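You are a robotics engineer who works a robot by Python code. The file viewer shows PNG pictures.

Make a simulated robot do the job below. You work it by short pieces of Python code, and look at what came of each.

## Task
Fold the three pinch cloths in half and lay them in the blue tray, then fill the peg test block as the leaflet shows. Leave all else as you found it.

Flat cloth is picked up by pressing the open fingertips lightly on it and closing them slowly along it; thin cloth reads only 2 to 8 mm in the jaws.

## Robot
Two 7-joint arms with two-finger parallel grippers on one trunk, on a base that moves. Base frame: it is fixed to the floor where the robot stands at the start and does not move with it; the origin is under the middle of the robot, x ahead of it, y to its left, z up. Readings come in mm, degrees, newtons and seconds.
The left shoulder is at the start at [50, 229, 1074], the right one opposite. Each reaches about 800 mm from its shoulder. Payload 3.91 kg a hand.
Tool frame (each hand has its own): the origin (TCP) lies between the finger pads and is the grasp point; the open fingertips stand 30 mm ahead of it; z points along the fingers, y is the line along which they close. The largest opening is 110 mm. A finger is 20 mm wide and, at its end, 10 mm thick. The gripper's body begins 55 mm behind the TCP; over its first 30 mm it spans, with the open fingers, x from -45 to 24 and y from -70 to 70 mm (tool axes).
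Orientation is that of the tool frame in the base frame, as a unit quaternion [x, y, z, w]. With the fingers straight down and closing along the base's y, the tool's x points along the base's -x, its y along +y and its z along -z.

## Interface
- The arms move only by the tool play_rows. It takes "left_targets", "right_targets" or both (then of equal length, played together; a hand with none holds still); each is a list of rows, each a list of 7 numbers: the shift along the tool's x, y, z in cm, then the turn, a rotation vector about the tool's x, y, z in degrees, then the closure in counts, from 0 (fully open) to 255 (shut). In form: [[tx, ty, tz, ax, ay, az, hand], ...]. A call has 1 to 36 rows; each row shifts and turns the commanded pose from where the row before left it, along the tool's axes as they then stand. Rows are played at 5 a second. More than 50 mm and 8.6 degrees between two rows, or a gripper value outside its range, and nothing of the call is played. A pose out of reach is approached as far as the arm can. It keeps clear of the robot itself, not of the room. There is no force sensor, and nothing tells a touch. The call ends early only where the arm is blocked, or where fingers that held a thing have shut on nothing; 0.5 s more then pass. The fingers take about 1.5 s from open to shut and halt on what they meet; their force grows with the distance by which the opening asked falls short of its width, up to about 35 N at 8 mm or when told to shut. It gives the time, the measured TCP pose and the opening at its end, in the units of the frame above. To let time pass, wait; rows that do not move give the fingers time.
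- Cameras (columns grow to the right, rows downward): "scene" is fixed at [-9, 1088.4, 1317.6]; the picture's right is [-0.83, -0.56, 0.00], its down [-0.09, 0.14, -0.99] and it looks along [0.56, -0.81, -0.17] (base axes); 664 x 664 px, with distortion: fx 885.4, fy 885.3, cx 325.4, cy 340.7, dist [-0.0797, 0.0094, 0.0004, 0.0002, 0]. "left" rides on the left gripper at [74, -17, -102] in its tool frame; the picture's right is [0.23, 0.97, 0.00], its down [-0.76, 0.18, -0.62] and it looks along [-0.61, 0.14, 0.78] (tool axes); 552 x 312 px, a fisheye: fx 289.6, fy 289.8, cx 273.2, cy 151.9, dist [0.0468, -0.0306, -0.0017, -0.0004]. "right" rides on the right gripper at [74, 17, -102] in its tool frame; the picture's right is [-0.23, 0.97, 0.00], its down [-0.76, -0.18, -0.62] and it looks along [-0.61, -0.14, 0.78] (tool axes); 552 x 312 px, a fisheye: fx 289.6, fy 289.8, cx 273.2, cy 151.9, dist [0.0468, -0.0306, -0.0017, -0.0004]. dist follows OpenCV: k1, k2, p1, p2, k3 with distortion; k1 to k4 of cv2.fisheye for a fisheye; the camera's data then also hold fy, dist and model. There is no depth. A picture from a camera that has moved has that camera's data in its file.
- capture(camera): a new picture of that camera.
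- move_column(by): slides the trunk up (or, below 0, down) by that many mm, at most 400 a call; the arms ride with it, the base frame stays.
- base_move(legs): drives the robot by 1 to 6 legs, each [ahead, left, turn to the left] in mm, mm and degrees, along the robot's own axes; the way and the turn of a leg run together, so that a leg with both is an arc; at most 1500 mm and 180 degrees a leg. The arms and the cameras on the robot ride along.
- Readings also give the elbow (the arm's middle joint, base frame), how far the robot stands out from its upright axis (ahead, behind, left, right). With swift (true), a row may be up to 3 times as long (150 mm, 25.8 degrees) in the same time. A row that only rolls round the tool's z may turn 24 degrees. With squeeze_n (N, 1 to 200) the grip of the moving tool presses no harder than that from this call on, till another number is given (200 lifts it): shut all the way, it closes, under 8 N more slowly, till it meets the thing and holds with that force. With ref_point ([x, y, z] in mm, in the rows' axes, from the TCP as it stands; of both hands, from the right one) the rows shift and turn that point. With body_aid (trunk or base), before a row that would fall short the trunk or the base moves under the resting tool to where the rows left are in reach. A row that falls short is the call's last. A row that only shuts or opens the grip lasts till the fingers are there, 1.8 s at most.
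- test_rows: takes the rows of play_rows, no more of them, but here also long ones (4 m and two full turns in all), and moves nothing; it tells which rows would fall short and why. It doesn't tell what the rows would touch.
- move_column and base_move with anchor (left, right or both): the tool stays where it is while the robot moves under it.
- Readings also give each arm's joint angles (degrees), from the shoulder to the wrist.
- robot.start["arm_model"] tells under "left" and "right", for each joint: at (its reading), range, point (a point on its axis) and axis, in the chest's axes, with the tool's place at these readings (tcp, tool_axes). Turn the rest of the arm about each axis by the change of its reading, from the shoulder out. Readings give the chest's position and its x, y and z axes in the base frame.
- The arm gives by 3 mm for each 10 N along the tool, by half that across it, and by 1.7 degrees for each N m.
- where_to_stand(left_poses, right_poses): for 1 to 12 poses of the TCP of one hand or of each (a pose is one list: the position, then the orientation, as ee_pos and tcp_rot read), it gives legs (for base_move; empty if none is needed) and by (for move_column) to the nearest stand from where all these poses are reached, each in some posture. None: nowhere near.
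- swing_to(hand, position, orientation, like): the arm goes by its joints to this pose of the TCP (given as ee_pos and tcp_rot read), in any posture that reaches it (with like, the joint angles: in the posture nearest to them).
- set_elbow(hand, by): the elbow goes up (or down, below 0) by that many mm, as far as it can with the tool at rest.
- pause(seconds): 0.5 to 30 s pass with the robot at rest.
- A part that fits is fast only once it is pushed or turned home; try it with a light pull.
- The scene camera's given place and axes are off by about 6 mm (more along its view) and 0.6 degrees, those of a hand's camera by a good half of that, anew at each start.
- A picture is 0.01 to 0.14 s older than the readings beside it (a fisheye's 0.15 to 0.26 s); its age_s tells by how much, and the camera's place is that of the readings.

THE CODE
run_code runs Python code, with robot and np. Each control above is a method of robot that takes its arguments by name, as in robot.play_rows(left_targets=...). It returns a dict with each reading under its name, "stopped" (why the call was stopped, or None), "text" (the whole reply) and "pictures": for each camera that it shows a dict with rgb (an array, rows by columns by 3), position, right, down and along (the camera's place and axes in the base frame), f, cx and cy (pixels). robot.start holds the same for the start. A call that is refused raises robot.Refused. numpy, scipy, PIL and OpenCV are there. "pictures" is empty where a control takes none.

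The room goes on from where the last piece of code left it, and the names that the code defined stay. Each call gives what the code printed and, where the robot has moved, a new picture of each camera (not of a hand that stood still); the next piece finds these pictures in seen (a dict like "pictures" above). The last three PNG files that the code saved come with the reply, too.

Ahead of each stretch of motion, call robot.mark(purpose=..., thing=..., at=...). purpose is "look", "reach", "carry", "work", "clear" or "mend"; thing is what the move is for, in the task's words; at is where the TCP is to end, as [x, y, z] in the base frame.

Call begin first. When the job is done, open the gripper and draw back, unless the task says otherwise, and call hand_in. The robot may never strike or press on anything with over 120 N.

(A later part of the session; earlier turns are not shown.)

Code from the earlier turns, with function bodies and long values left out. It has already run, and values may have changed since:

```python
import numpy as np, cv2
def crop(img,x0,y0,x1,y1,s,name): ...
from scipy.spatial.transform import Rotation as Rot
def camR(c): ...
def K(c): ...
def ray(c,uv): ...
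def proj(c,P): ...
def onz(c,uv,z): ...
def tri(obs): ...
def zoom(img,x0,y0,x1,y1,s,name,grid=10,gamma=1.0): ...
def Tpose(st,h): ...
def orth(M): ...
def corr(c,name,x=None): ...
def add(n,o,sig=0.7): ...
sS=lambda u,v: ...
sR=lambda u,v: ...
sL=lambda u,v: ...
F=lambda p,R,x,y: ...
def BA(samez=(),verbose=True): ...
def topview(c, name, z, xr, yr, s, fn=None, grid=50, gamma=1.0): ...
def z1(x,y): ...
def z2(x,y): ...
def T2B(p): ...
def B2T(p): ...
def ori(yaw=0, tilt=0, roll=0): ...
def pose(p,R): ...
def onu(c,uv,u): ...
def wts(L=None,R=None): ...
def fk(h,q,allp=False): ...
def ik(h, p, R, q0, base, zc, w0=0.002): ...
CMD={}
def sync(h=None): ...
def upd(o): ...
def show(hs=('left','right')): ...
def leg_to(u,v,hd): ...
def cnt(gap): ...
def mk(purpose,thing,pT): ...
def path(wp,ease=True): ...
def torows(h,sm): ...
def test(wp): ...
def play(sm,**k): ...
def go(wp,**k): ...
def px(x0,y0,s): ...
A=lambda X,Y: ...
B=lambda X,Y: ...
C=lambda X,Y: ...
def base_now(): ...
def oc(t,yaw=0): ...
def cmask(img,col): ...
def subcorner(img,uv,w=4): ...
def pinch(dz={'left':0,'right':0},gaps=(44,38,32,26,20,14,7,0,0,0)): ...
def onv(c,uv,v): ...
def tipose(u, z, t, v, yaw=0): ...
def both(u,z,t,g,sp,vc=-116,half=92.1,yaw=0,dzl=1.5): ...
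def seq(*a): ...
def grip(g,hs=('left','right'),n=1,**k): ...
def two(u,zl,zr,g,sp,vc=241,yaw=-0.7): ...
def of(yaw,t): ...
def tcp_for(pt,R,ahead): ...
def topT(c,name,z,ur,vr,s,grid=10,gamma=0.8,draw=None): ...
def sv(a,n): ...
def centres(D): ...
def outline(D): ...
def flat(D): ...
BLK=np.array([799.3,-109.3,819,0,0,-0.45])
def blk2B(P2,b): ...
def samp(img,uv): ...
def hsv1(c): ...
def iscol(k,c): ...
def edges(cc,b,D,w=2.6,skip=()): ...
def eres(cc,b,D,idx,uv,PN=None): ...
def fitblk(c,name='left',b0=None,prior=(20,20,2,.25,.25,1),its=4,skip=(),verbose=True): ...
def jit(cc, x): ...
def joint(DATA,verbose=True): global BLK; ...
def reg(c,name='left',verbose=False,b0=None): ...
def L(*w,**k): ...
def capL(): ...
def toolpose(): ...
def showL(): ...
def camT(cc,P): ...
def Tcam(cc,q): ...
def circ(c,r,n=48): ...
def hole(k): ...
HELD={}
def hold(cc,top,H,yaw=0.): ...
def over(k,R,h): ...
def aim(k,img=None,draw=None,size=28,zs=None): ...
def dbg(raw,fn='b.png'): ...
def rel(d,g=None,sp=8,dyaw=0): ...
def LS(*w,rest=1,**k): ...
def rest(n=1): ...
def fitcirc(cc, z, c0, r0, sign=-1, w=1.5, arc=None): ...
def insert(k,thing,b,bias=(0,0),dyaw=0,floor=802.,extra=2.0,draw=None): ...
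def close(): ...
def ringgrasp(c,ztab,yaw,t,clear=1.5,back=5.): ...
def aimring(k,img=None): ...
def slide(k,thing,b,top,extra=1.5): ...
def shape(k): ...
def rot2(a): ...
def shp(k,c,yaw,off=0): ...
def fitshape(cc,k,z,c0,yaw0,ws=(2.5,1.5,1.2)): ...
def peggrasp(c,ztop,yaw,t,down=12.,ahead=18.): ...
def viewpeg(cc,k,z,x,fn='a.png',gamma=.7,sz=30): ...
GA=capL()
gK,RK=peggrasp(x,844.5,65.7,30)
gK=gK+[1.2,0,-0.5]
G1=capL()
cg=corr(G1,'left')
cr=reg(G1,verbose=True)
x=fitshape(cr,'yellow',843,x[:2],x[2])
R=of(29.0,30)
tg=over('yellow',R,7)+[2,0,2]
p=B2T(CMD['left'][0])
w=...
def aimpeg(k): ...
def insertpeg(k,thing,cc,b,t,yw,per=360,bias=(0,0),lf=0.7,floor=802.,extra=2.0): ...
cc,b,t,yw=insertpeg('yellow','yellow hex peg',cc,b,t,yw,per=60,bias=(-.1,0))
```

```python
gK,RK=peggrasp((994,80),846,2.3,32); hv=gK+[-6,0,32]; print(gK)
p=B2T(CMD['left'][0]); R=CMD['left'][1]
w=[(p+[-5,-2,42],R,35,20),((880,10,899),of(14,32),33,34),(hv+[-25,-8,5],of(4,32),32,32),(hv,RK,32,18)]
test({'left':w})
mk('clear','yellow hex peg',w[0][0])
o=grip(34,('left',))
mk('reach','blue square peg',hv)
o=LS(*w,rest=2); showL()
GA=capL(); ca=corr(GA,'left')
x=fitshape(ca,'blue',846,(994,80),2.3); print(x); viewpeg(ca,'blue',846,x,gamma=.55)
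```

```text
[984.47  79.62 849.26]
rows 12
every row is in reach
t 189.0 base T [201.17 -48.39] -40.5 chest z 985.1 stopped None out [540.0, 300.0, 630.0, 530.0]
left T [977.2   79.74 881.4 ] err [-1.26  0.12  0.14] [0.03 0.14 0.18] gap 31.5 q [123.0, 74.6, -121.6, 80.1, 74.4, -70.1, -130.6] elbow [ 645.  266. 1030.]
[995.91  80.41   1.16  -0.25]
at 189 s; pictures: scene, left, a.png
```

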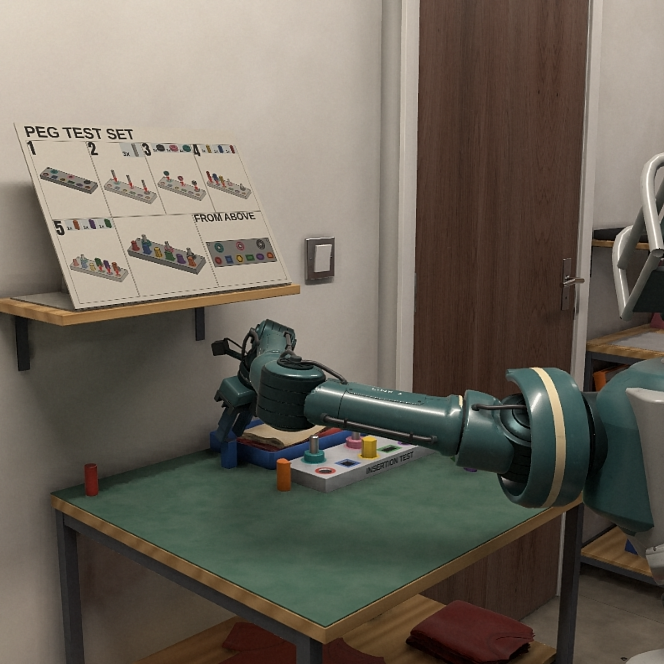

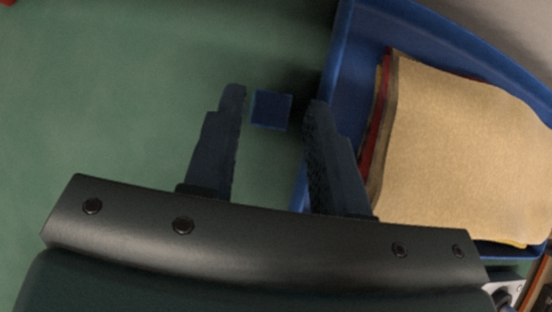

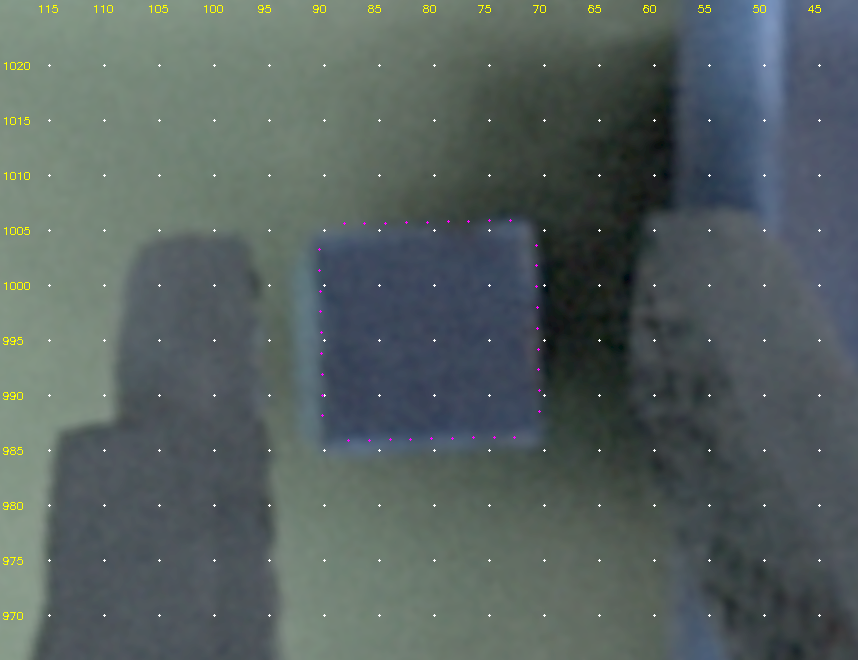

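```python
gK,RK=peggrasp((995.3,80.4),846,2.0,32); gK=gK+[1.0,0,-0.6]
mk('reach','blue square peg',gK)
o=LS((gK+[-1,0,16],RK,31,12),(gK,RK,31,9),rest=0); o=close(); showL()
G1=capL(); cg=corr(G1,'left')
x=fitshape(cg,'blue',846,(995.3,80.4),2,ws=(1.2,1.2)); print(x); viewpeg(cg,'blue',846,x,gamma=.5,sz=25)
```

```text
t 191.4 base T [201.17 -48.39] -40.5 chest z 985.1 stopped None out [550.0, 300.0, 640.0, 530.0]
left T [985.83  80.26 849.2 ] err [-0.94  0.2   0.54] [ 0.07  0.03 -0.1 ] gap 19.1 q [118.3, 74.1, -122.2, 78.3, 74.4, -64.7, -130.2] elbow [ 648.  261. 1024.]
[995.13  79.65   2.48  -0.52]
at 191 s; pictures: scene, left, a.png
```

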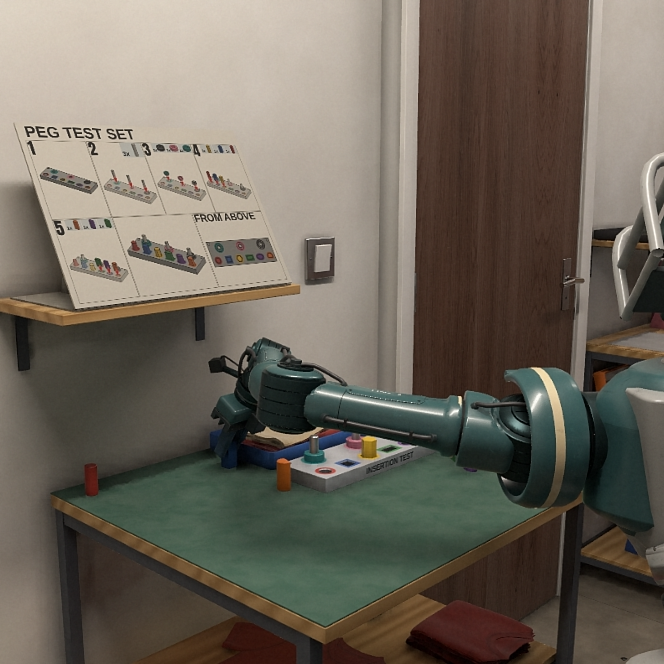

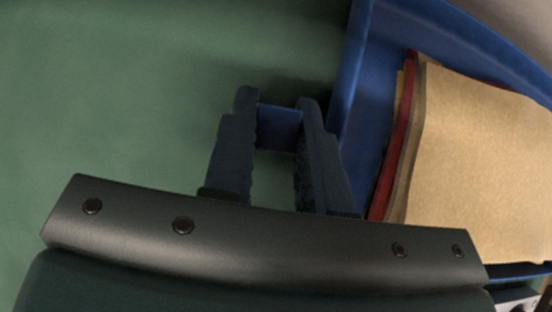

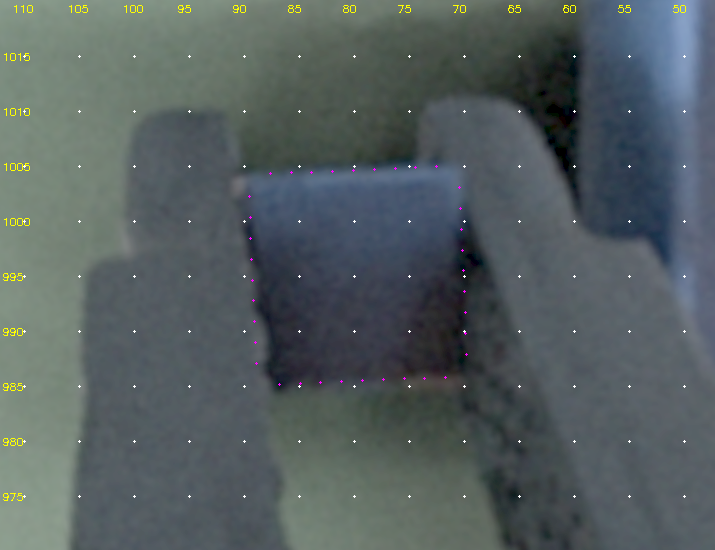

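```python
def holdfar(cg,top,H,yaw,e=(0.15,0.7,0)):
    cg2=jit(cg,np.r_[0,0,0,e]); hold(cg2,B2T(Tcam(cg2,camT(cg,T2B(top)))),H,yaw)
holdfar(cg,(995.0,80.0,846),49,2.1)
R=of(-0.9,32); tg=over('blue',R,7)+[1,0,2]; p=B2T(CMD['left'][0]); print(tg)
w=[(p+[-6,1,20],RK,0,14),((925,78,888),RK,0,26),((860,66,906),R,0,30),((800,40,906),R,0,32),(tg+[-3,10,10],R,0,28),(tg,R,0,10)]
test({'left':w})
mk('carry','blue square peg',tg)
o=LS(*w,rest=2); showL()
cc,b,t,yw=aimpeg('blue')
```

```text
bottom in tool [-21.17   0.49  48.3 ]
[793.58 -24.73 880.17]
rows 13
every row is in reach
t 194.5 base T [201.17 -48.39] -40.5 chest z 985.0 stopped None out [470.0, 300.0, 590.0, 530.0]
left T [792.02 -24.82 880.1 ] err [-1.55 -0.1  -0.06] [-0.17 -0.05 -0.14] gap 18.9 q [125.9, 76.1, -118.4, 122.0, 68.6, -87.2, -96.6] elbow [ 640.  273. 1031.]
reg [ 0.05  0.73 -3.45  0.02  0.87  0.05] 193
bottom [799.23 -25.41 824.62] top [799.28 -25.04 873.62] hole [800.21 -25.34 818.99] miss [0.98 0.07] lean deg [0.06 0.43] yaw -0.75
seen top [798.88 -25.89   0.16  -0.2 ]
at 195 s; pictures: scene, left, a.png
```

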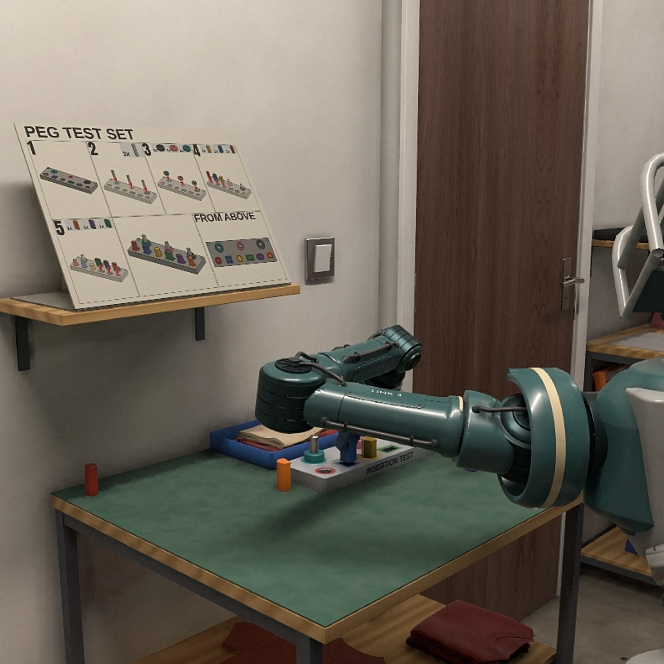

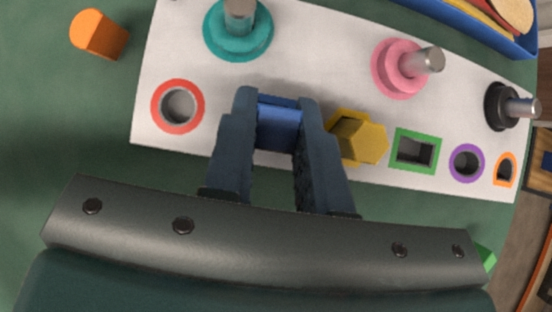

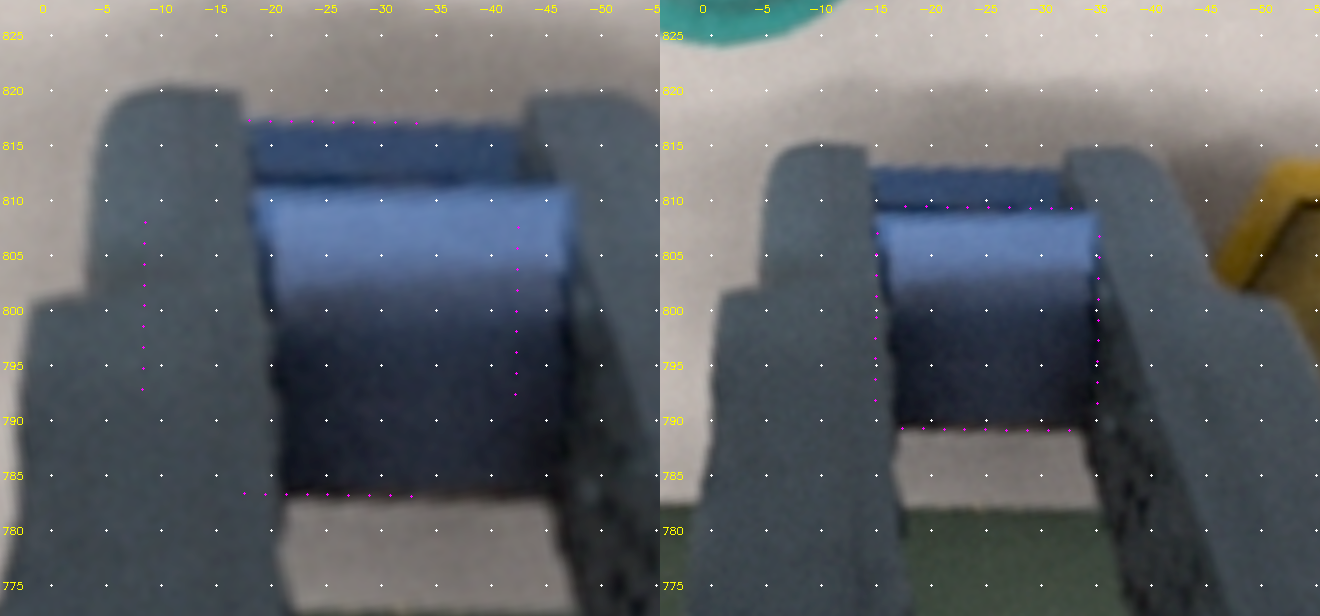

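```python
cc,b,t,yw=insertpeg('blue','blue square peg',cc,b,t,-0.45,per=90,bias=(.15,0),lf=.5)
```

```text
shift [1.13 0.07] turn [ 0.22 -0.03 -0.33]
t 196.4 base T [201.17 -48.39] -40.5 chest z 985.1 stopped None out [470.0, 300.0, 590.0, 530.0]
left T [793.91 -24.63 856.9 ] err [-0.77  0.18  1.36] [-0.27 -0.08  0.24] gap 18.9 q [122.7, 76.5, -119.6, 122.4, 65.4, -84.5, -95.1] elbow [ 641.  273. 1025.]
reg [ 0.2   0.99 -3.89 -0.06  0.88  0.08] 187
bottom [801.08 -25.17 800.98] top [801.06 -24.78 849.98] hole [800.21 -25.34 818.99] miss [-0.87 -0.17] lean deg [-0.01  0.46] yaw -0.71
seen top [800.86 -25.11   1.01  -0.36]
at 196 s; pictures: scene, left, a.png
```

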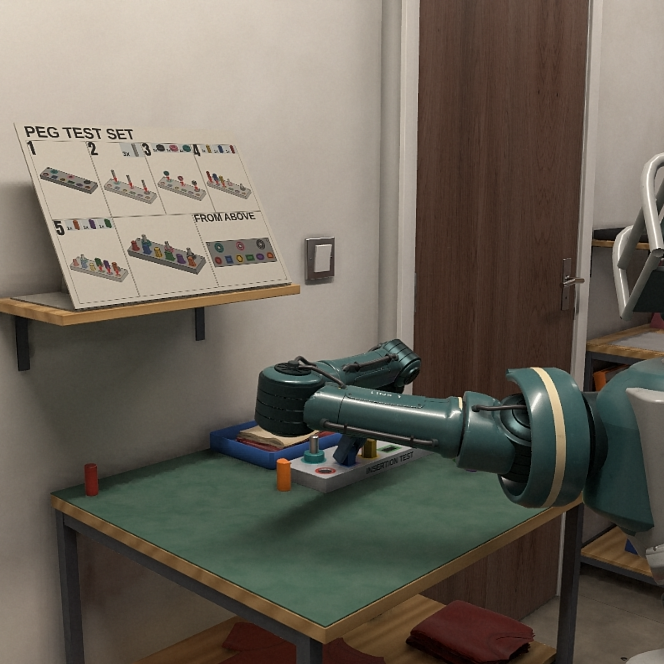

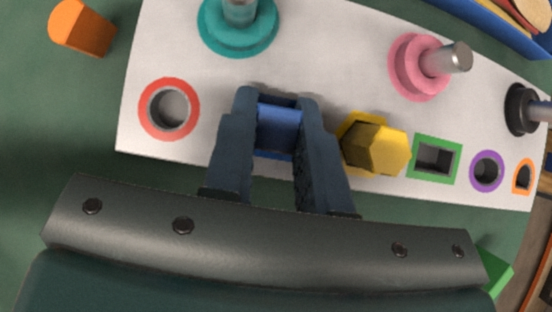

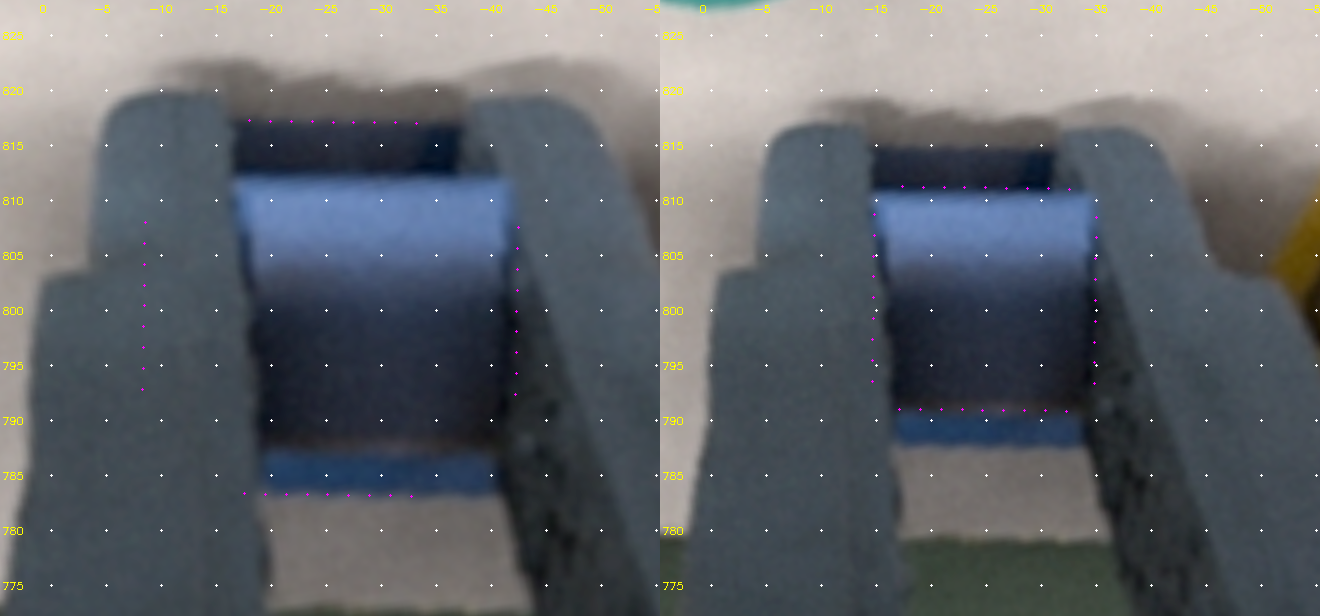

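```python
POb=capL()
gK,RK=peggrasp((1053.5,330),846,22,38); hv=gK+[-14,-6,30]; print(gK)
p=B2T(CMD['left'][0]); R=CMD['left'][1]
w=[(p+[-8,2,42],R,31,20),((835,70,900),of(8,35),34,36),(hv+[-50,-45,8],of(20,38),36,42),(hv,RK,36,24)]
test({'left':w})
mk('clear','blue square peg',w[0][0])
o=grip(30,('left',))
mk('reach','red round peg',hv)
o=LS(*w,rest=2); showL()
GA=capL(); ca=corr(GA,'left')
x=fitshape(ca,'red',846,(1053.5,330),0); print(x); viewpeg(ca,'red',846,x,gamma=.55)
```

```text
[1043.23  325.85  848.18]
rows 15
every row is in reach
t 200.5 base T [201.17 -48.39] -40.5 chest z 985.0 stopped None out [440.0, 300.0, 850.0, 530.0]
left T [1028.09  319.75  878.5 ] err [-1.14 -0.1   0.32] [ 0.05  0.08 -0.31] gap 35.9 q [119.1, 84.1, -114.8, 53.4, 69.4, -62.7, -145.7] elbow [ 621.  302. 1002.]
[1053.5  330.   -89.8  -10.5]
at 201 s; pictures: scene, left, a.png
```

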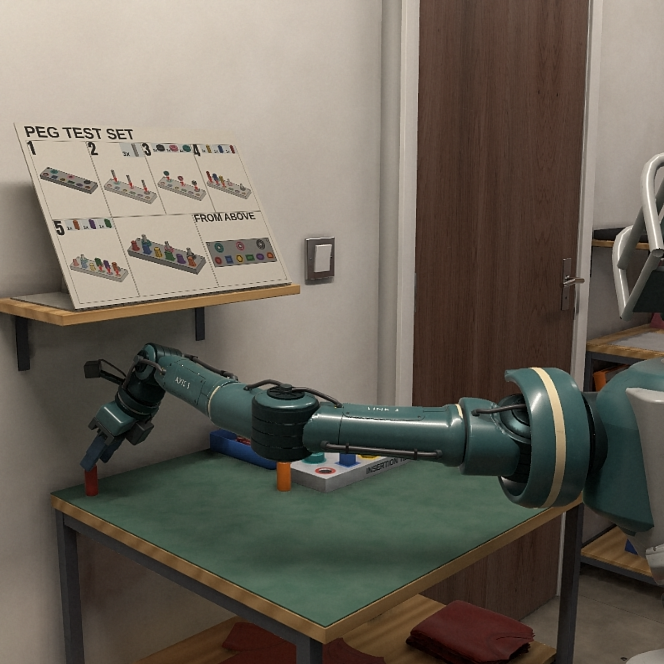

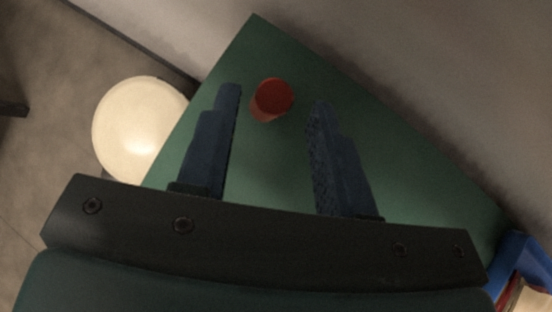

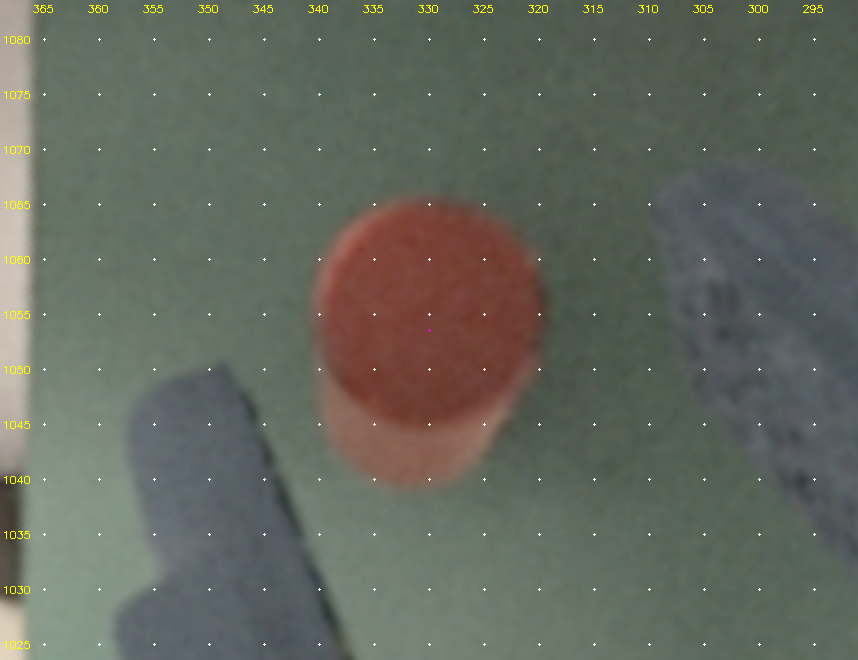

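```python
cK,rK=fitcirc(ca,846,(1055,330),10.5); print(cK,rK)
gK,RK=peggrasp(cK,846,22,38); gK=gK+[0.3,0,-0.4]
mk('reach','red round peg',gK)
o=LS((gK+[-5,-2,15],RK,34,12),(gK,RK,34,9),rest=0); o=close(); showL()
G1=capL(); cg=corr(G1,'left')
c,r=fitcirc(cg,846,cK,10.4,w=1.2); print(c,r)
sv(topT(cg,None,846,(1030,1080),(300,360),12,grid=5,gamma=.55,draw=[circ(c,r)]),'a.png')
```

```text
[1055.03  330.15] 10.451780172993637
t 202.8 base T [201.17 -48.39] -40.5 chest z 985.0 stopped None out [450.0, 300.0, 860.0, 530.0]
left T [1044.35  325.81  847.7 ] err [-0.7  -0.19 -0.08] [0.03 0.19 0.05] gap 19.9 q [111.3, 80.0, -116.5, 45.2, 77.0, -55.3, -147.4] elbow [ 636.  284. 1003.]
[1054.14  329.01] 10.246278862105822
at 203 s; pictures: scene, left, a.png
```

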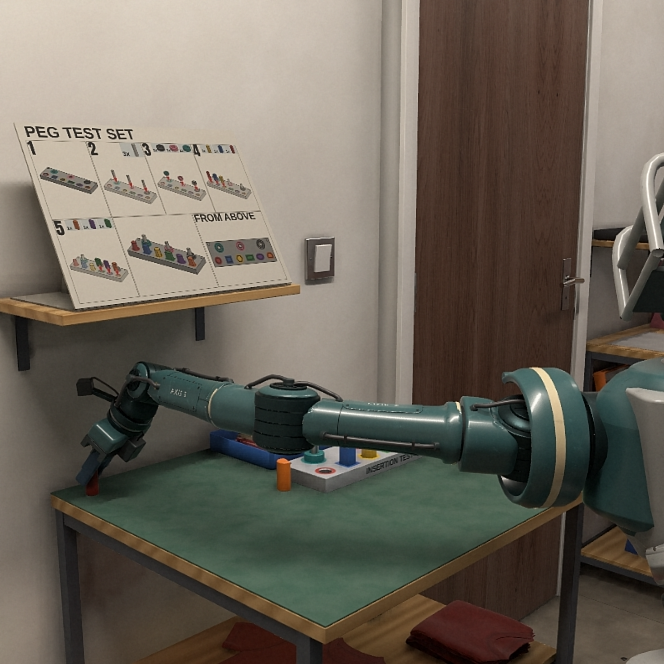

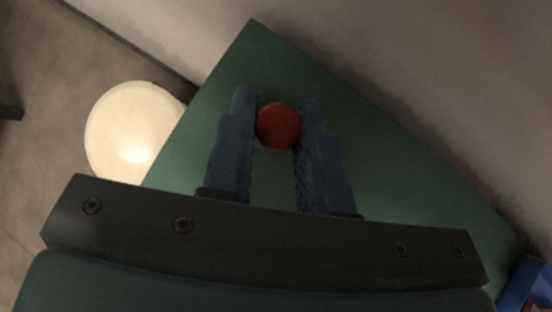

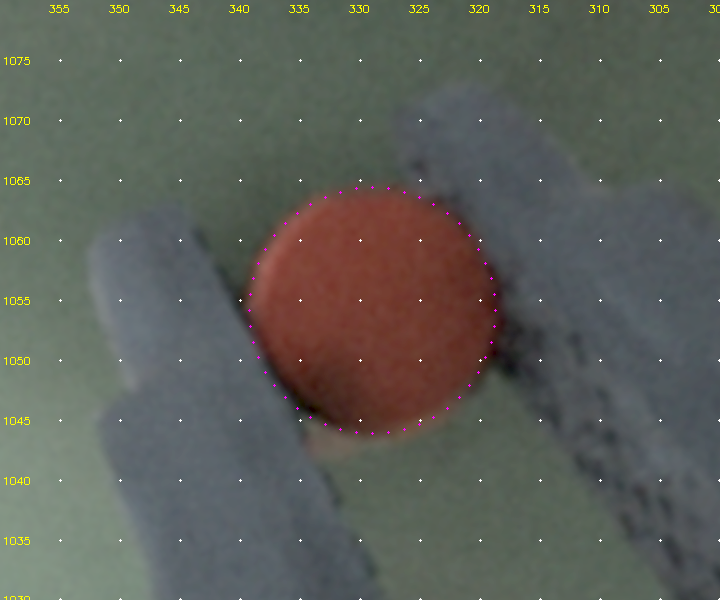

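```python
holdfar(cg,(1054.1,329.2,846),49,0)
R=of(0,38); tg=over('red',R,7)+[1.5,0,2.5]; p=B2T(CMD['left'][0]); print(tg)
w=[(p+[-8,-3,18],RK,0,14),((950,265,885),of(16,38),0,34),((805,150,892),of(6,38),0,42),(tg+[-4,22,8],of(1,38),0,34),(tg,R,0,12)]
test({'left':w})
mk('carry','red round peg',tg)
o=LS(*w,rest=2); showL()
def aimpeg(k):
    cc,b,t=aim(k); d=B2T(camR(cc)@HELD['dirc']); yw=np.degrees(np.arctan2(d[1],d[0])); h=hole(k)
    x=fitcirc(cc,t[2],t[:2],10.4,w=1.2) if k=='red' else fitshape(cc,k,t[2],t[:2],yw,ws=(1.5,1.2)); print('seen top',x)
    sv(np.hstack([topT(cc,None,z,(h[0]-28,h[0]+28),(h[1]-30,h[1]+30),11,grid=5,draw=dd) for z,dd in((819,[shp(k,h,BLK[5],6.85)]),(t[2],[shp(k,t,yw)]))]),'a.png')
    return cc,b,t,yw
cc,b,t,yw=aimpeg('red')
```

```text
bottom in tool [-24.18  -0.08  45.68]
[793.4   30.36 879.34]
rows 15
every row is in reach
t 206.3 base T [201.17 -48.39] -40.5 chest z 984.2 stopped None out [440.0, 300.0, 600.0, 530.0]
left T [792.23  30.05 879.4 ] err [-1.18 -0.31  0.06] [-0.02  0.08  0.06] gap 19.9 q [119.5, 89.3, -109.9, 129.1, 59.1, -89.6, -102.2] elbow [604. 319. 989.]
reg [-0.52  0.02 -4.22 -0.01  0.86  0.09] 181
bottom [800.39  28.83 824.32] top [800.51  29.33 873.32] hole [800.97  30.44 818.95] miss [0.58 1.61] lean deg [0.14 0.58] yaw -21.99
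seen top (array([800.2 ,  29.17]), np.float64(10.2658039884053))
at 206 s; pictures: scene, left, a.png
```

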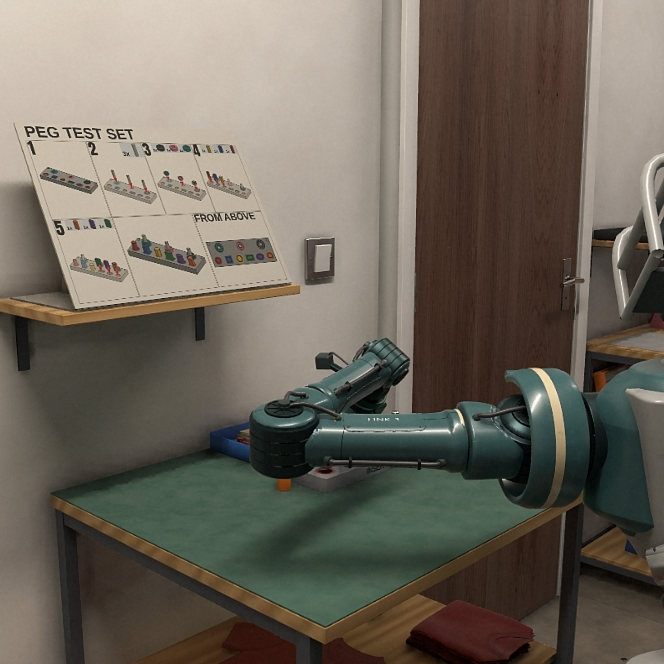

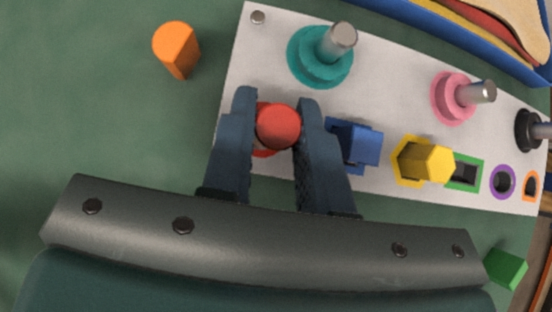

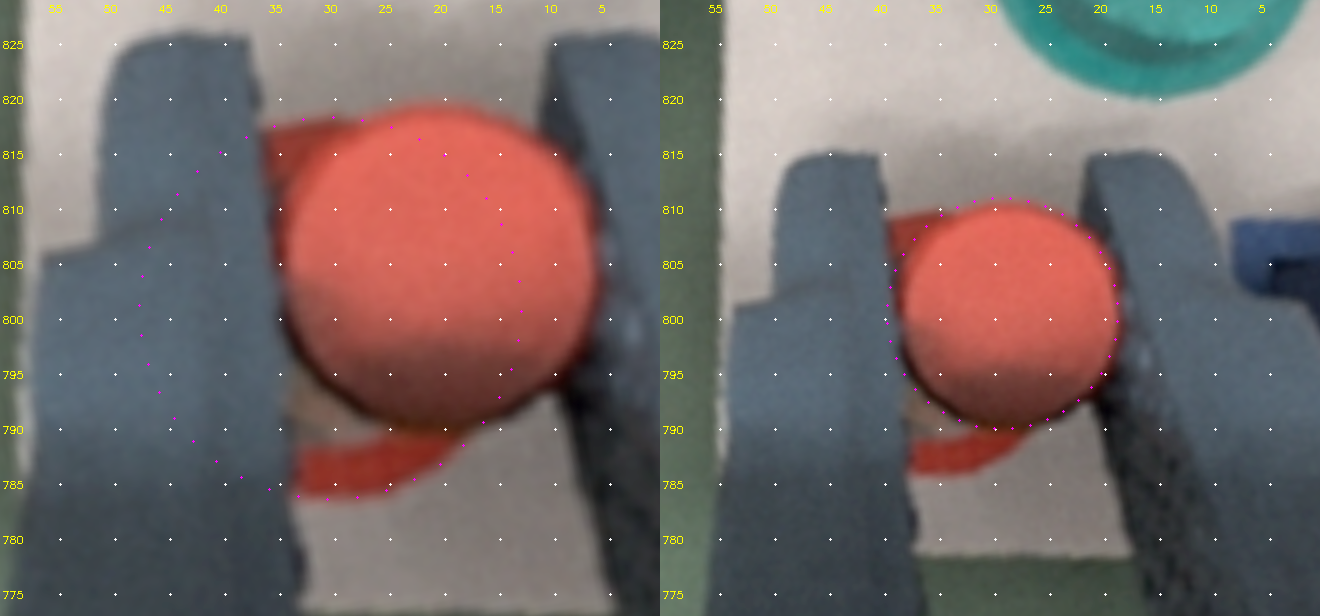

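```python
POr=capL()
cc,b,t,yw=insertpeg('red','red round peg',cc,b,t,yw,per=None,bias=(-.1,-.1),lf=.4)
```

```text
shift [0.48 1.51] turn [ 0.23 -0.06  0.  ]
t 208.0 base T [201.17 -48.39] -40.5 chest z 984.2 stopped None out [440.0, 300.0, 600.0, 530.0]
left T [792.9   31.57 854.5 ] err [-0.93 -0.09 -0.5 ] [-0.31  0.17 -0.09] gap 19.9 q [116.2, 90.1, -111.8, 129.6, 55.5, -86.3, -100.4] elbow [602. 323. 985.]
reg [-0.02  0.32 -2.   -0.13  0.95  0.08] 173
bottom [801.38  30.48 801.76] top [801.56  31.05 850.75] hole [800.97  30.44 818.95] miss [-0.41 -0.04] lean deg [0.21 0.67] yaw -22.02
seen top (array([801.34,  30.95]), np.float64(10.244473029773888))
at 208 s; pictures: scene, left, a.png
```

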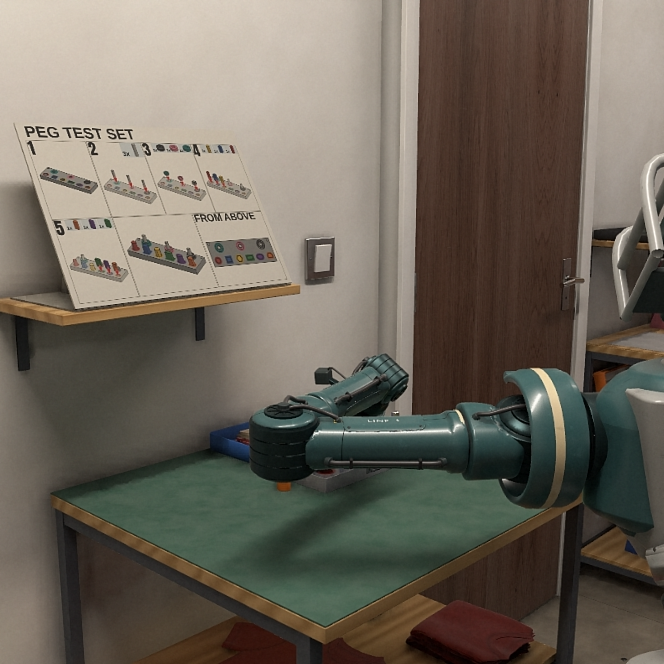

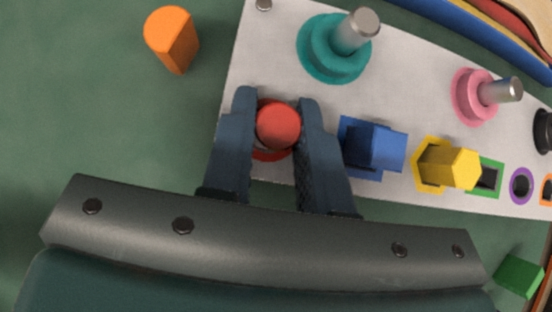

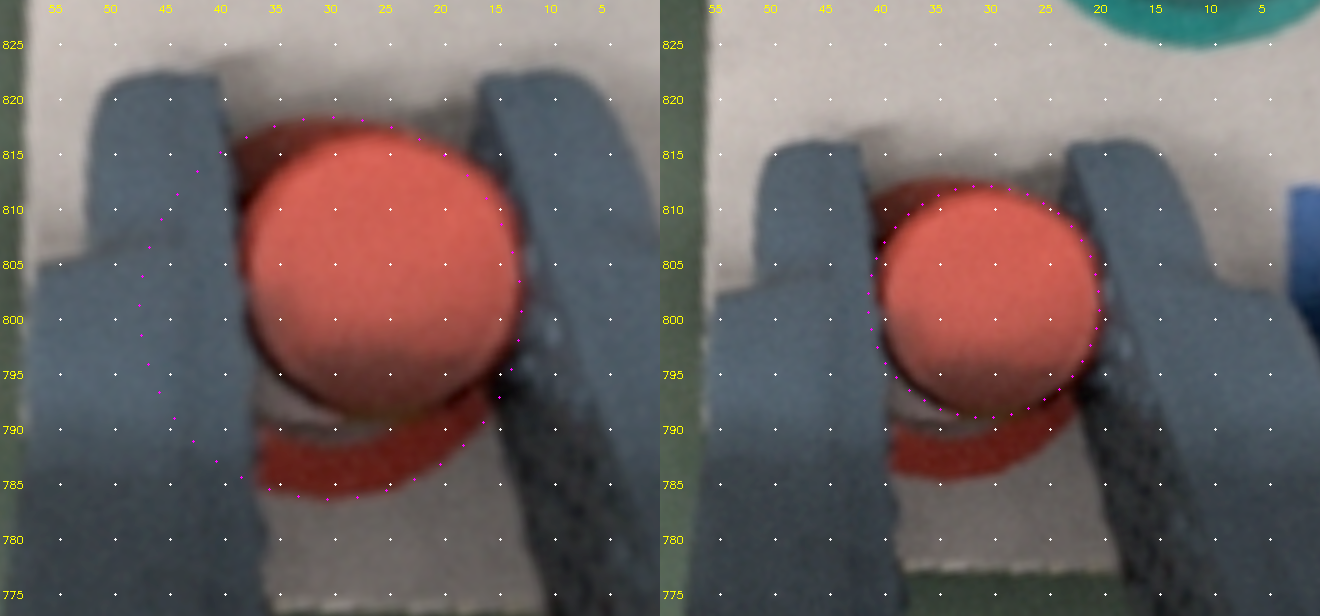

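```python
mk('work','red round peg',rel([0,0,-2.5])[0])
o=L(rel([0,-0.2,-2.8],0,4)); showL()
print([fitshape(reg(c),'orange',843,(839.5,90),73) for c in (POb,POr)])
gK,RK=peggrasp((840.5,90),845.5,73,24); hv=gK+[0,0,36]; print(gK)
p=B2T(CMD['left'][0]); R=CMD['left'][1]
w=[(p+[-6,2,40],R,32,20),(hv+[-22,-18,10],of(42,29),36,30),(hv,RK,38,18)]
test({'left':w})
mk('clear','red round peg',w[0][0])
o=grip(31,('left',))
mk('reach','orange D peg',hv)
o=LS(*w,rest=2); showL()
GA=capL(); ca=corr(GA,'left'); reg(GA,verbose=True)
x=fitshape(ca,'orange',845.5,(840.5,90),73); print(x); viewpeg(ca,'orange',845.5,x,gamma=.7)
```

```text
t 208.5 base T [201.17 -48.39] -40.5 chest z 984.3 stopped None out [440.0, 300.0, 600.0, 530.0]
left T [792.8   31.56 854.5 ] err [-1.03  0.1   2.3 ] [-0.32  0.03 -0.09] gap 19.9 q [116.1, 90.2, -111.8, 129.6, 55.3, -86.1, -100.3] elbow [602. 323. 985.]
[array([838.9 ,  88.65,  72.25,  -0.2 ]), array([838.73,  89.69,  72.91,  -0.11])]
[838.36  83.   849.94]
rows 15
every row is in reach
t 212.6 base T [201.17 -48.39] -40.5 chest z 984.7 stopped None out [480.0, 300.0, 580.0, 530.0]
left T [837.2   82.05 886.3 ] err [-1.16 -0.95  0.36] [-0.03  0.14  0.02] gap 37.0 q [119.6, 73.1, -112.9, 94.8, 80.4, -110.8, -50.9] elbow [ 650.  258. 1031.]
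reg [-0.9  -1.2  -0.96 -0.02  0.09  0.02] 14
[840.16  92.27  71.51  -0.07]
at 213 s; pictures: scene, left, a.png
```

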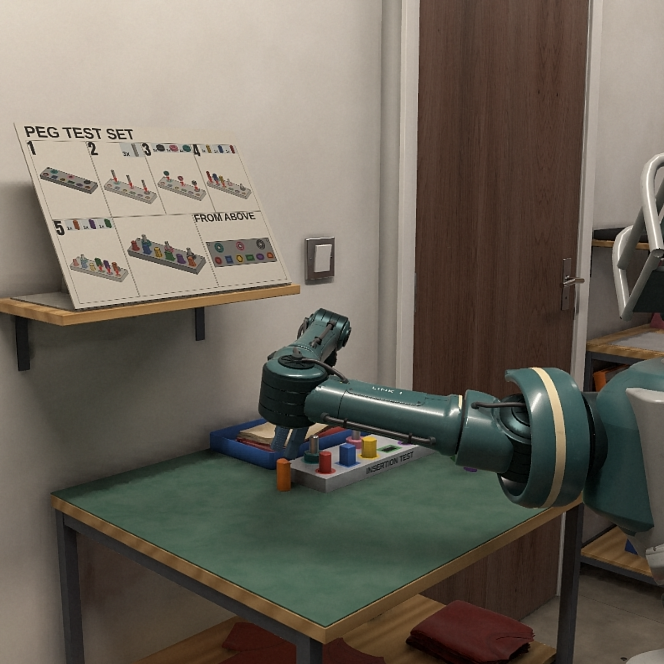

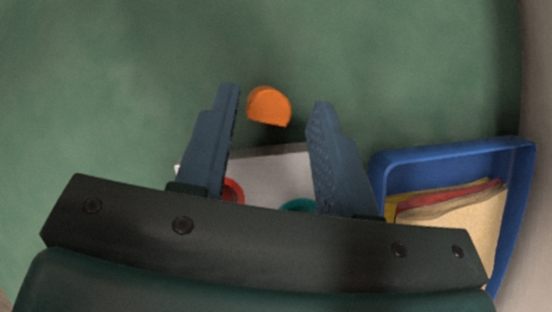

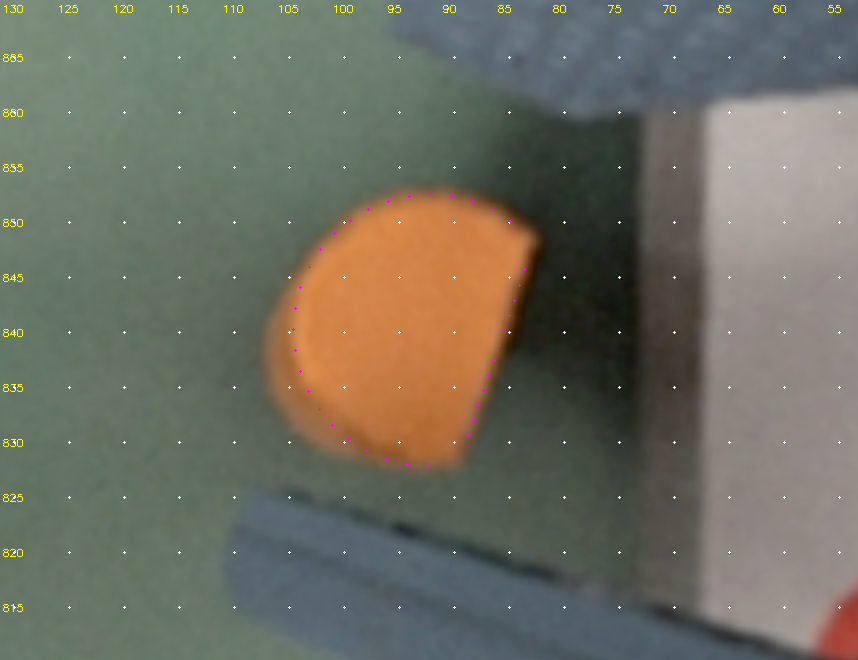

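```python
gK,RK=peggrasp(x,845.5,72,24); gK=gK+[1.0,0.7,-0.4]
mk('reach','orange D peg',gK)
o=LS((gK+[0,0,16],RK,37,12),(gK,RK,37,9),rest=0); o=close(); showL()
G1=capL(); cg=corr(G1,'left')
x=fitshape(cg,'orange',845.5,x[:2],x[2]); print(x); viewpeg(cg,'orange',845.5,x,gamma=.7,sz=25)
```

```text
t 214.9 base T [201.17 -48.39] -40.5 chest z 984.7 stopped None out [480.0, 300.0, 580.0, 530.0]
left T [838.17  85.64 849.4 ] err [-0.73 -0.37 -0.14] [-0.09  0.09  0.16] gap 23.7 q [115.5, 74.7, -113.9, 96.3, 78.5, -106.0, -50.2] elbow [ 649.  262. 1020.]
[841.43  92.46  72.51  -0.2 ]
at 215 s; pictures: scene, left, a.png
```

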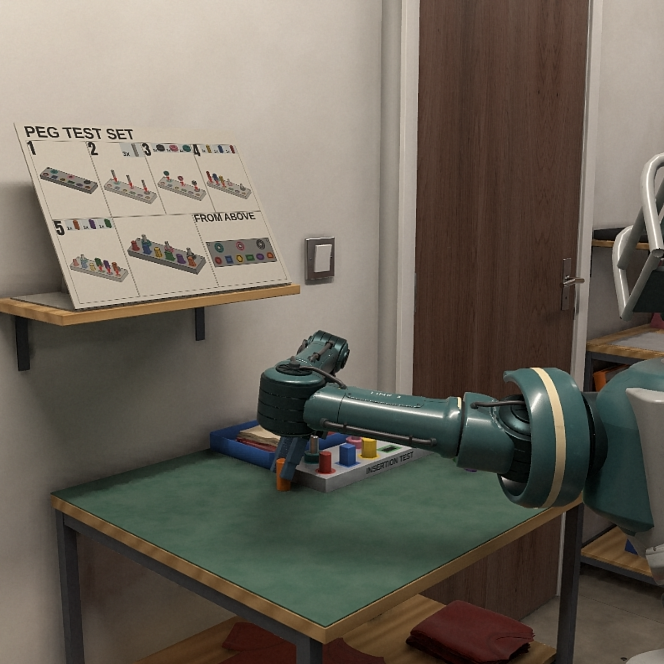

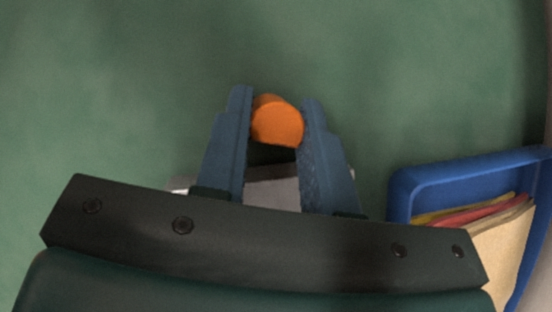

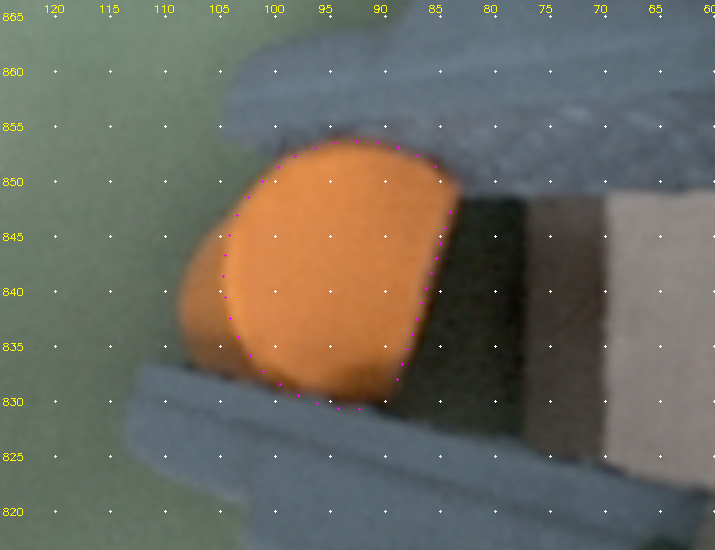

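```python
holdfar(cg,(841.4,92.3,845.5),49,72.4,e=(-0.1,0.7,0))
cg2=jit(cg,np.r_[0,0,0,-0.1,0.7,0]); bb=B2T(Tcam(cg2,HELD['bot'])); sv(topT(cg2,None,bb[2]+.8,(bb[0]-25,bb[0]+25),(bb[1]-30,bb[1]+30),11,grid=5,draw=[shp('orange',bb,72.4)]),'b.png')
R=of(72-72.4-0.8,24); tg=over('orange',R,7)+[1,-1,1]; p=B2T(CMD['left'][0]); print(tg)
w=[(p+[-4,0,30],RK,0,16),((800,62,912),of(62,24),0,26),((783,-100,914),of(25,24),0,36),(tg+[-3,22,18],of(2,24),0,34),(tg,R,0,12)]
test({'left':w})
mk('carry','orange D peg',tg)
o=LS(*w,rest=2); showL()
cc,b,t,yw=aimpeg('orange')
```

```text
bottom in tool [-15.51  -0.17  51.01]
[ 791.58 -249.49  880.05]
rows 17
every row is in reach
t 218.8 base T [201.17 -48.39] -40.5 chest z 984.5 stopped None out [610.0, 300.0, 460.0, 530.0]
left T [ 790.54 -249.29  880.3 ] err [-1.04  0.19  0.25] [-0.42  0.04 -0.18] gap 23.7 q [108.2, 33.9, -104.8, 84.6, 81.4, -85.8, -91.4] elbow [ 685.   52. 1064.]
reg [ 0.15  2.48 -0.66  0.09  0.28  0.11] 80
bottom [ 797.77 -248.4   826.71] top [ 797.51 -247.56  875.7 ] hole [ 797.16 -248.45  819.14] miss [-0.61 -0.05] lean deg [-0.3   0.98] yaw -0.96
seen top [ 797.76 -247.78   -0.46   -0.17]
at 219 s; pictures: scene, left, b.png, a.png
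```

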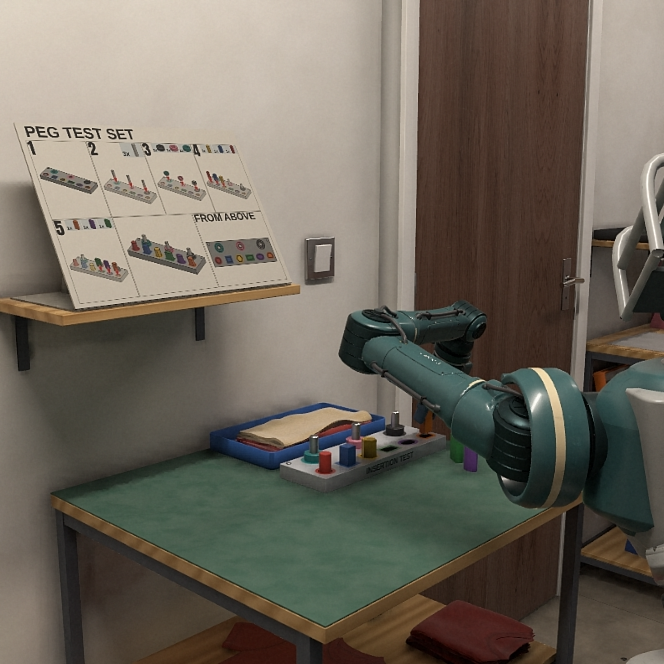

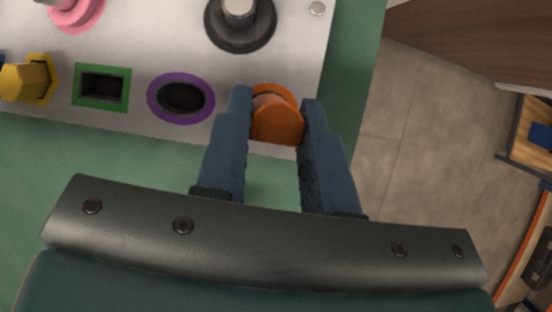

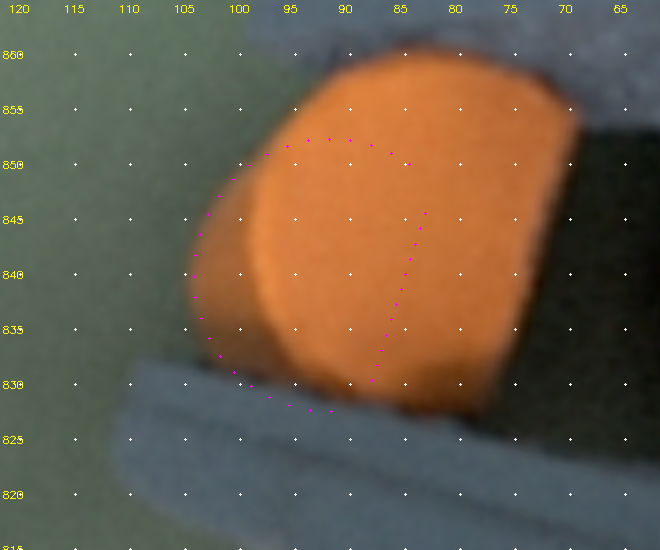

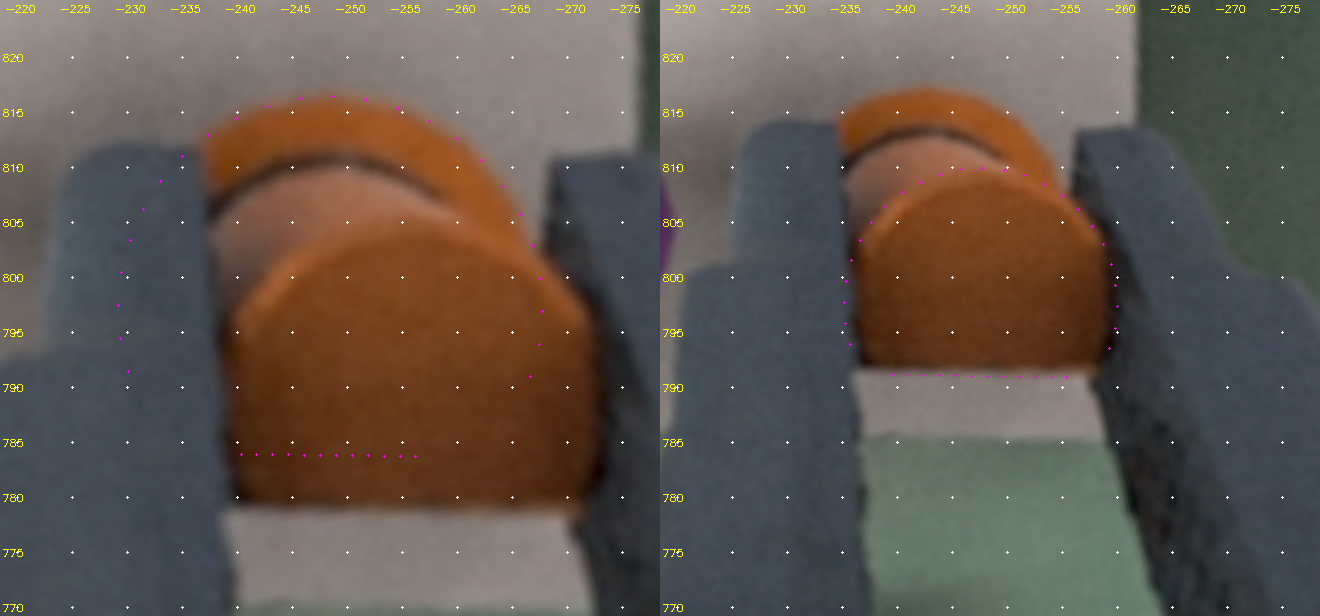

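```python
cc,b,t,yw=insertpeg('orange','orange D peg',cc,b,t,-0.7,per=360,bias=(-.3,0.1),lf=.6,extra=3)
```

```text
shift [-0.91  0.05] turn [ 0.59  0.18 -0.08]
t 220.7 base T [201.17 -48.39] -40.5 chest z 984.6 stopped None out [620.0, 300.0, 460.0, 530.0]
left T [ 789.51 -250.46  855.  ] err [-1.33 -0.49  2.65] [-0.36 -0.22  0.05] gap 23.7 q [105.7, 33.6, -105.6, 85.0, 79.4, -84.3, -90.0] elbow [ 688.   49. 1052.]
reg [-0.03  1.93 -0.89  0.29  0.22  0.05] 69
bottom [ 797.01 -248.56  800.98] top [ 796.6  -248.39  849.97] hole [ 797.16 -248.45  819.14] miss [0.15 0.1 ] lean deg [-0.48  0.19] yaw -1.0
seen top [ 796.79 -248.61   -0.11   -0.16]
at 221 s; pictures: scene, left, a.png
```

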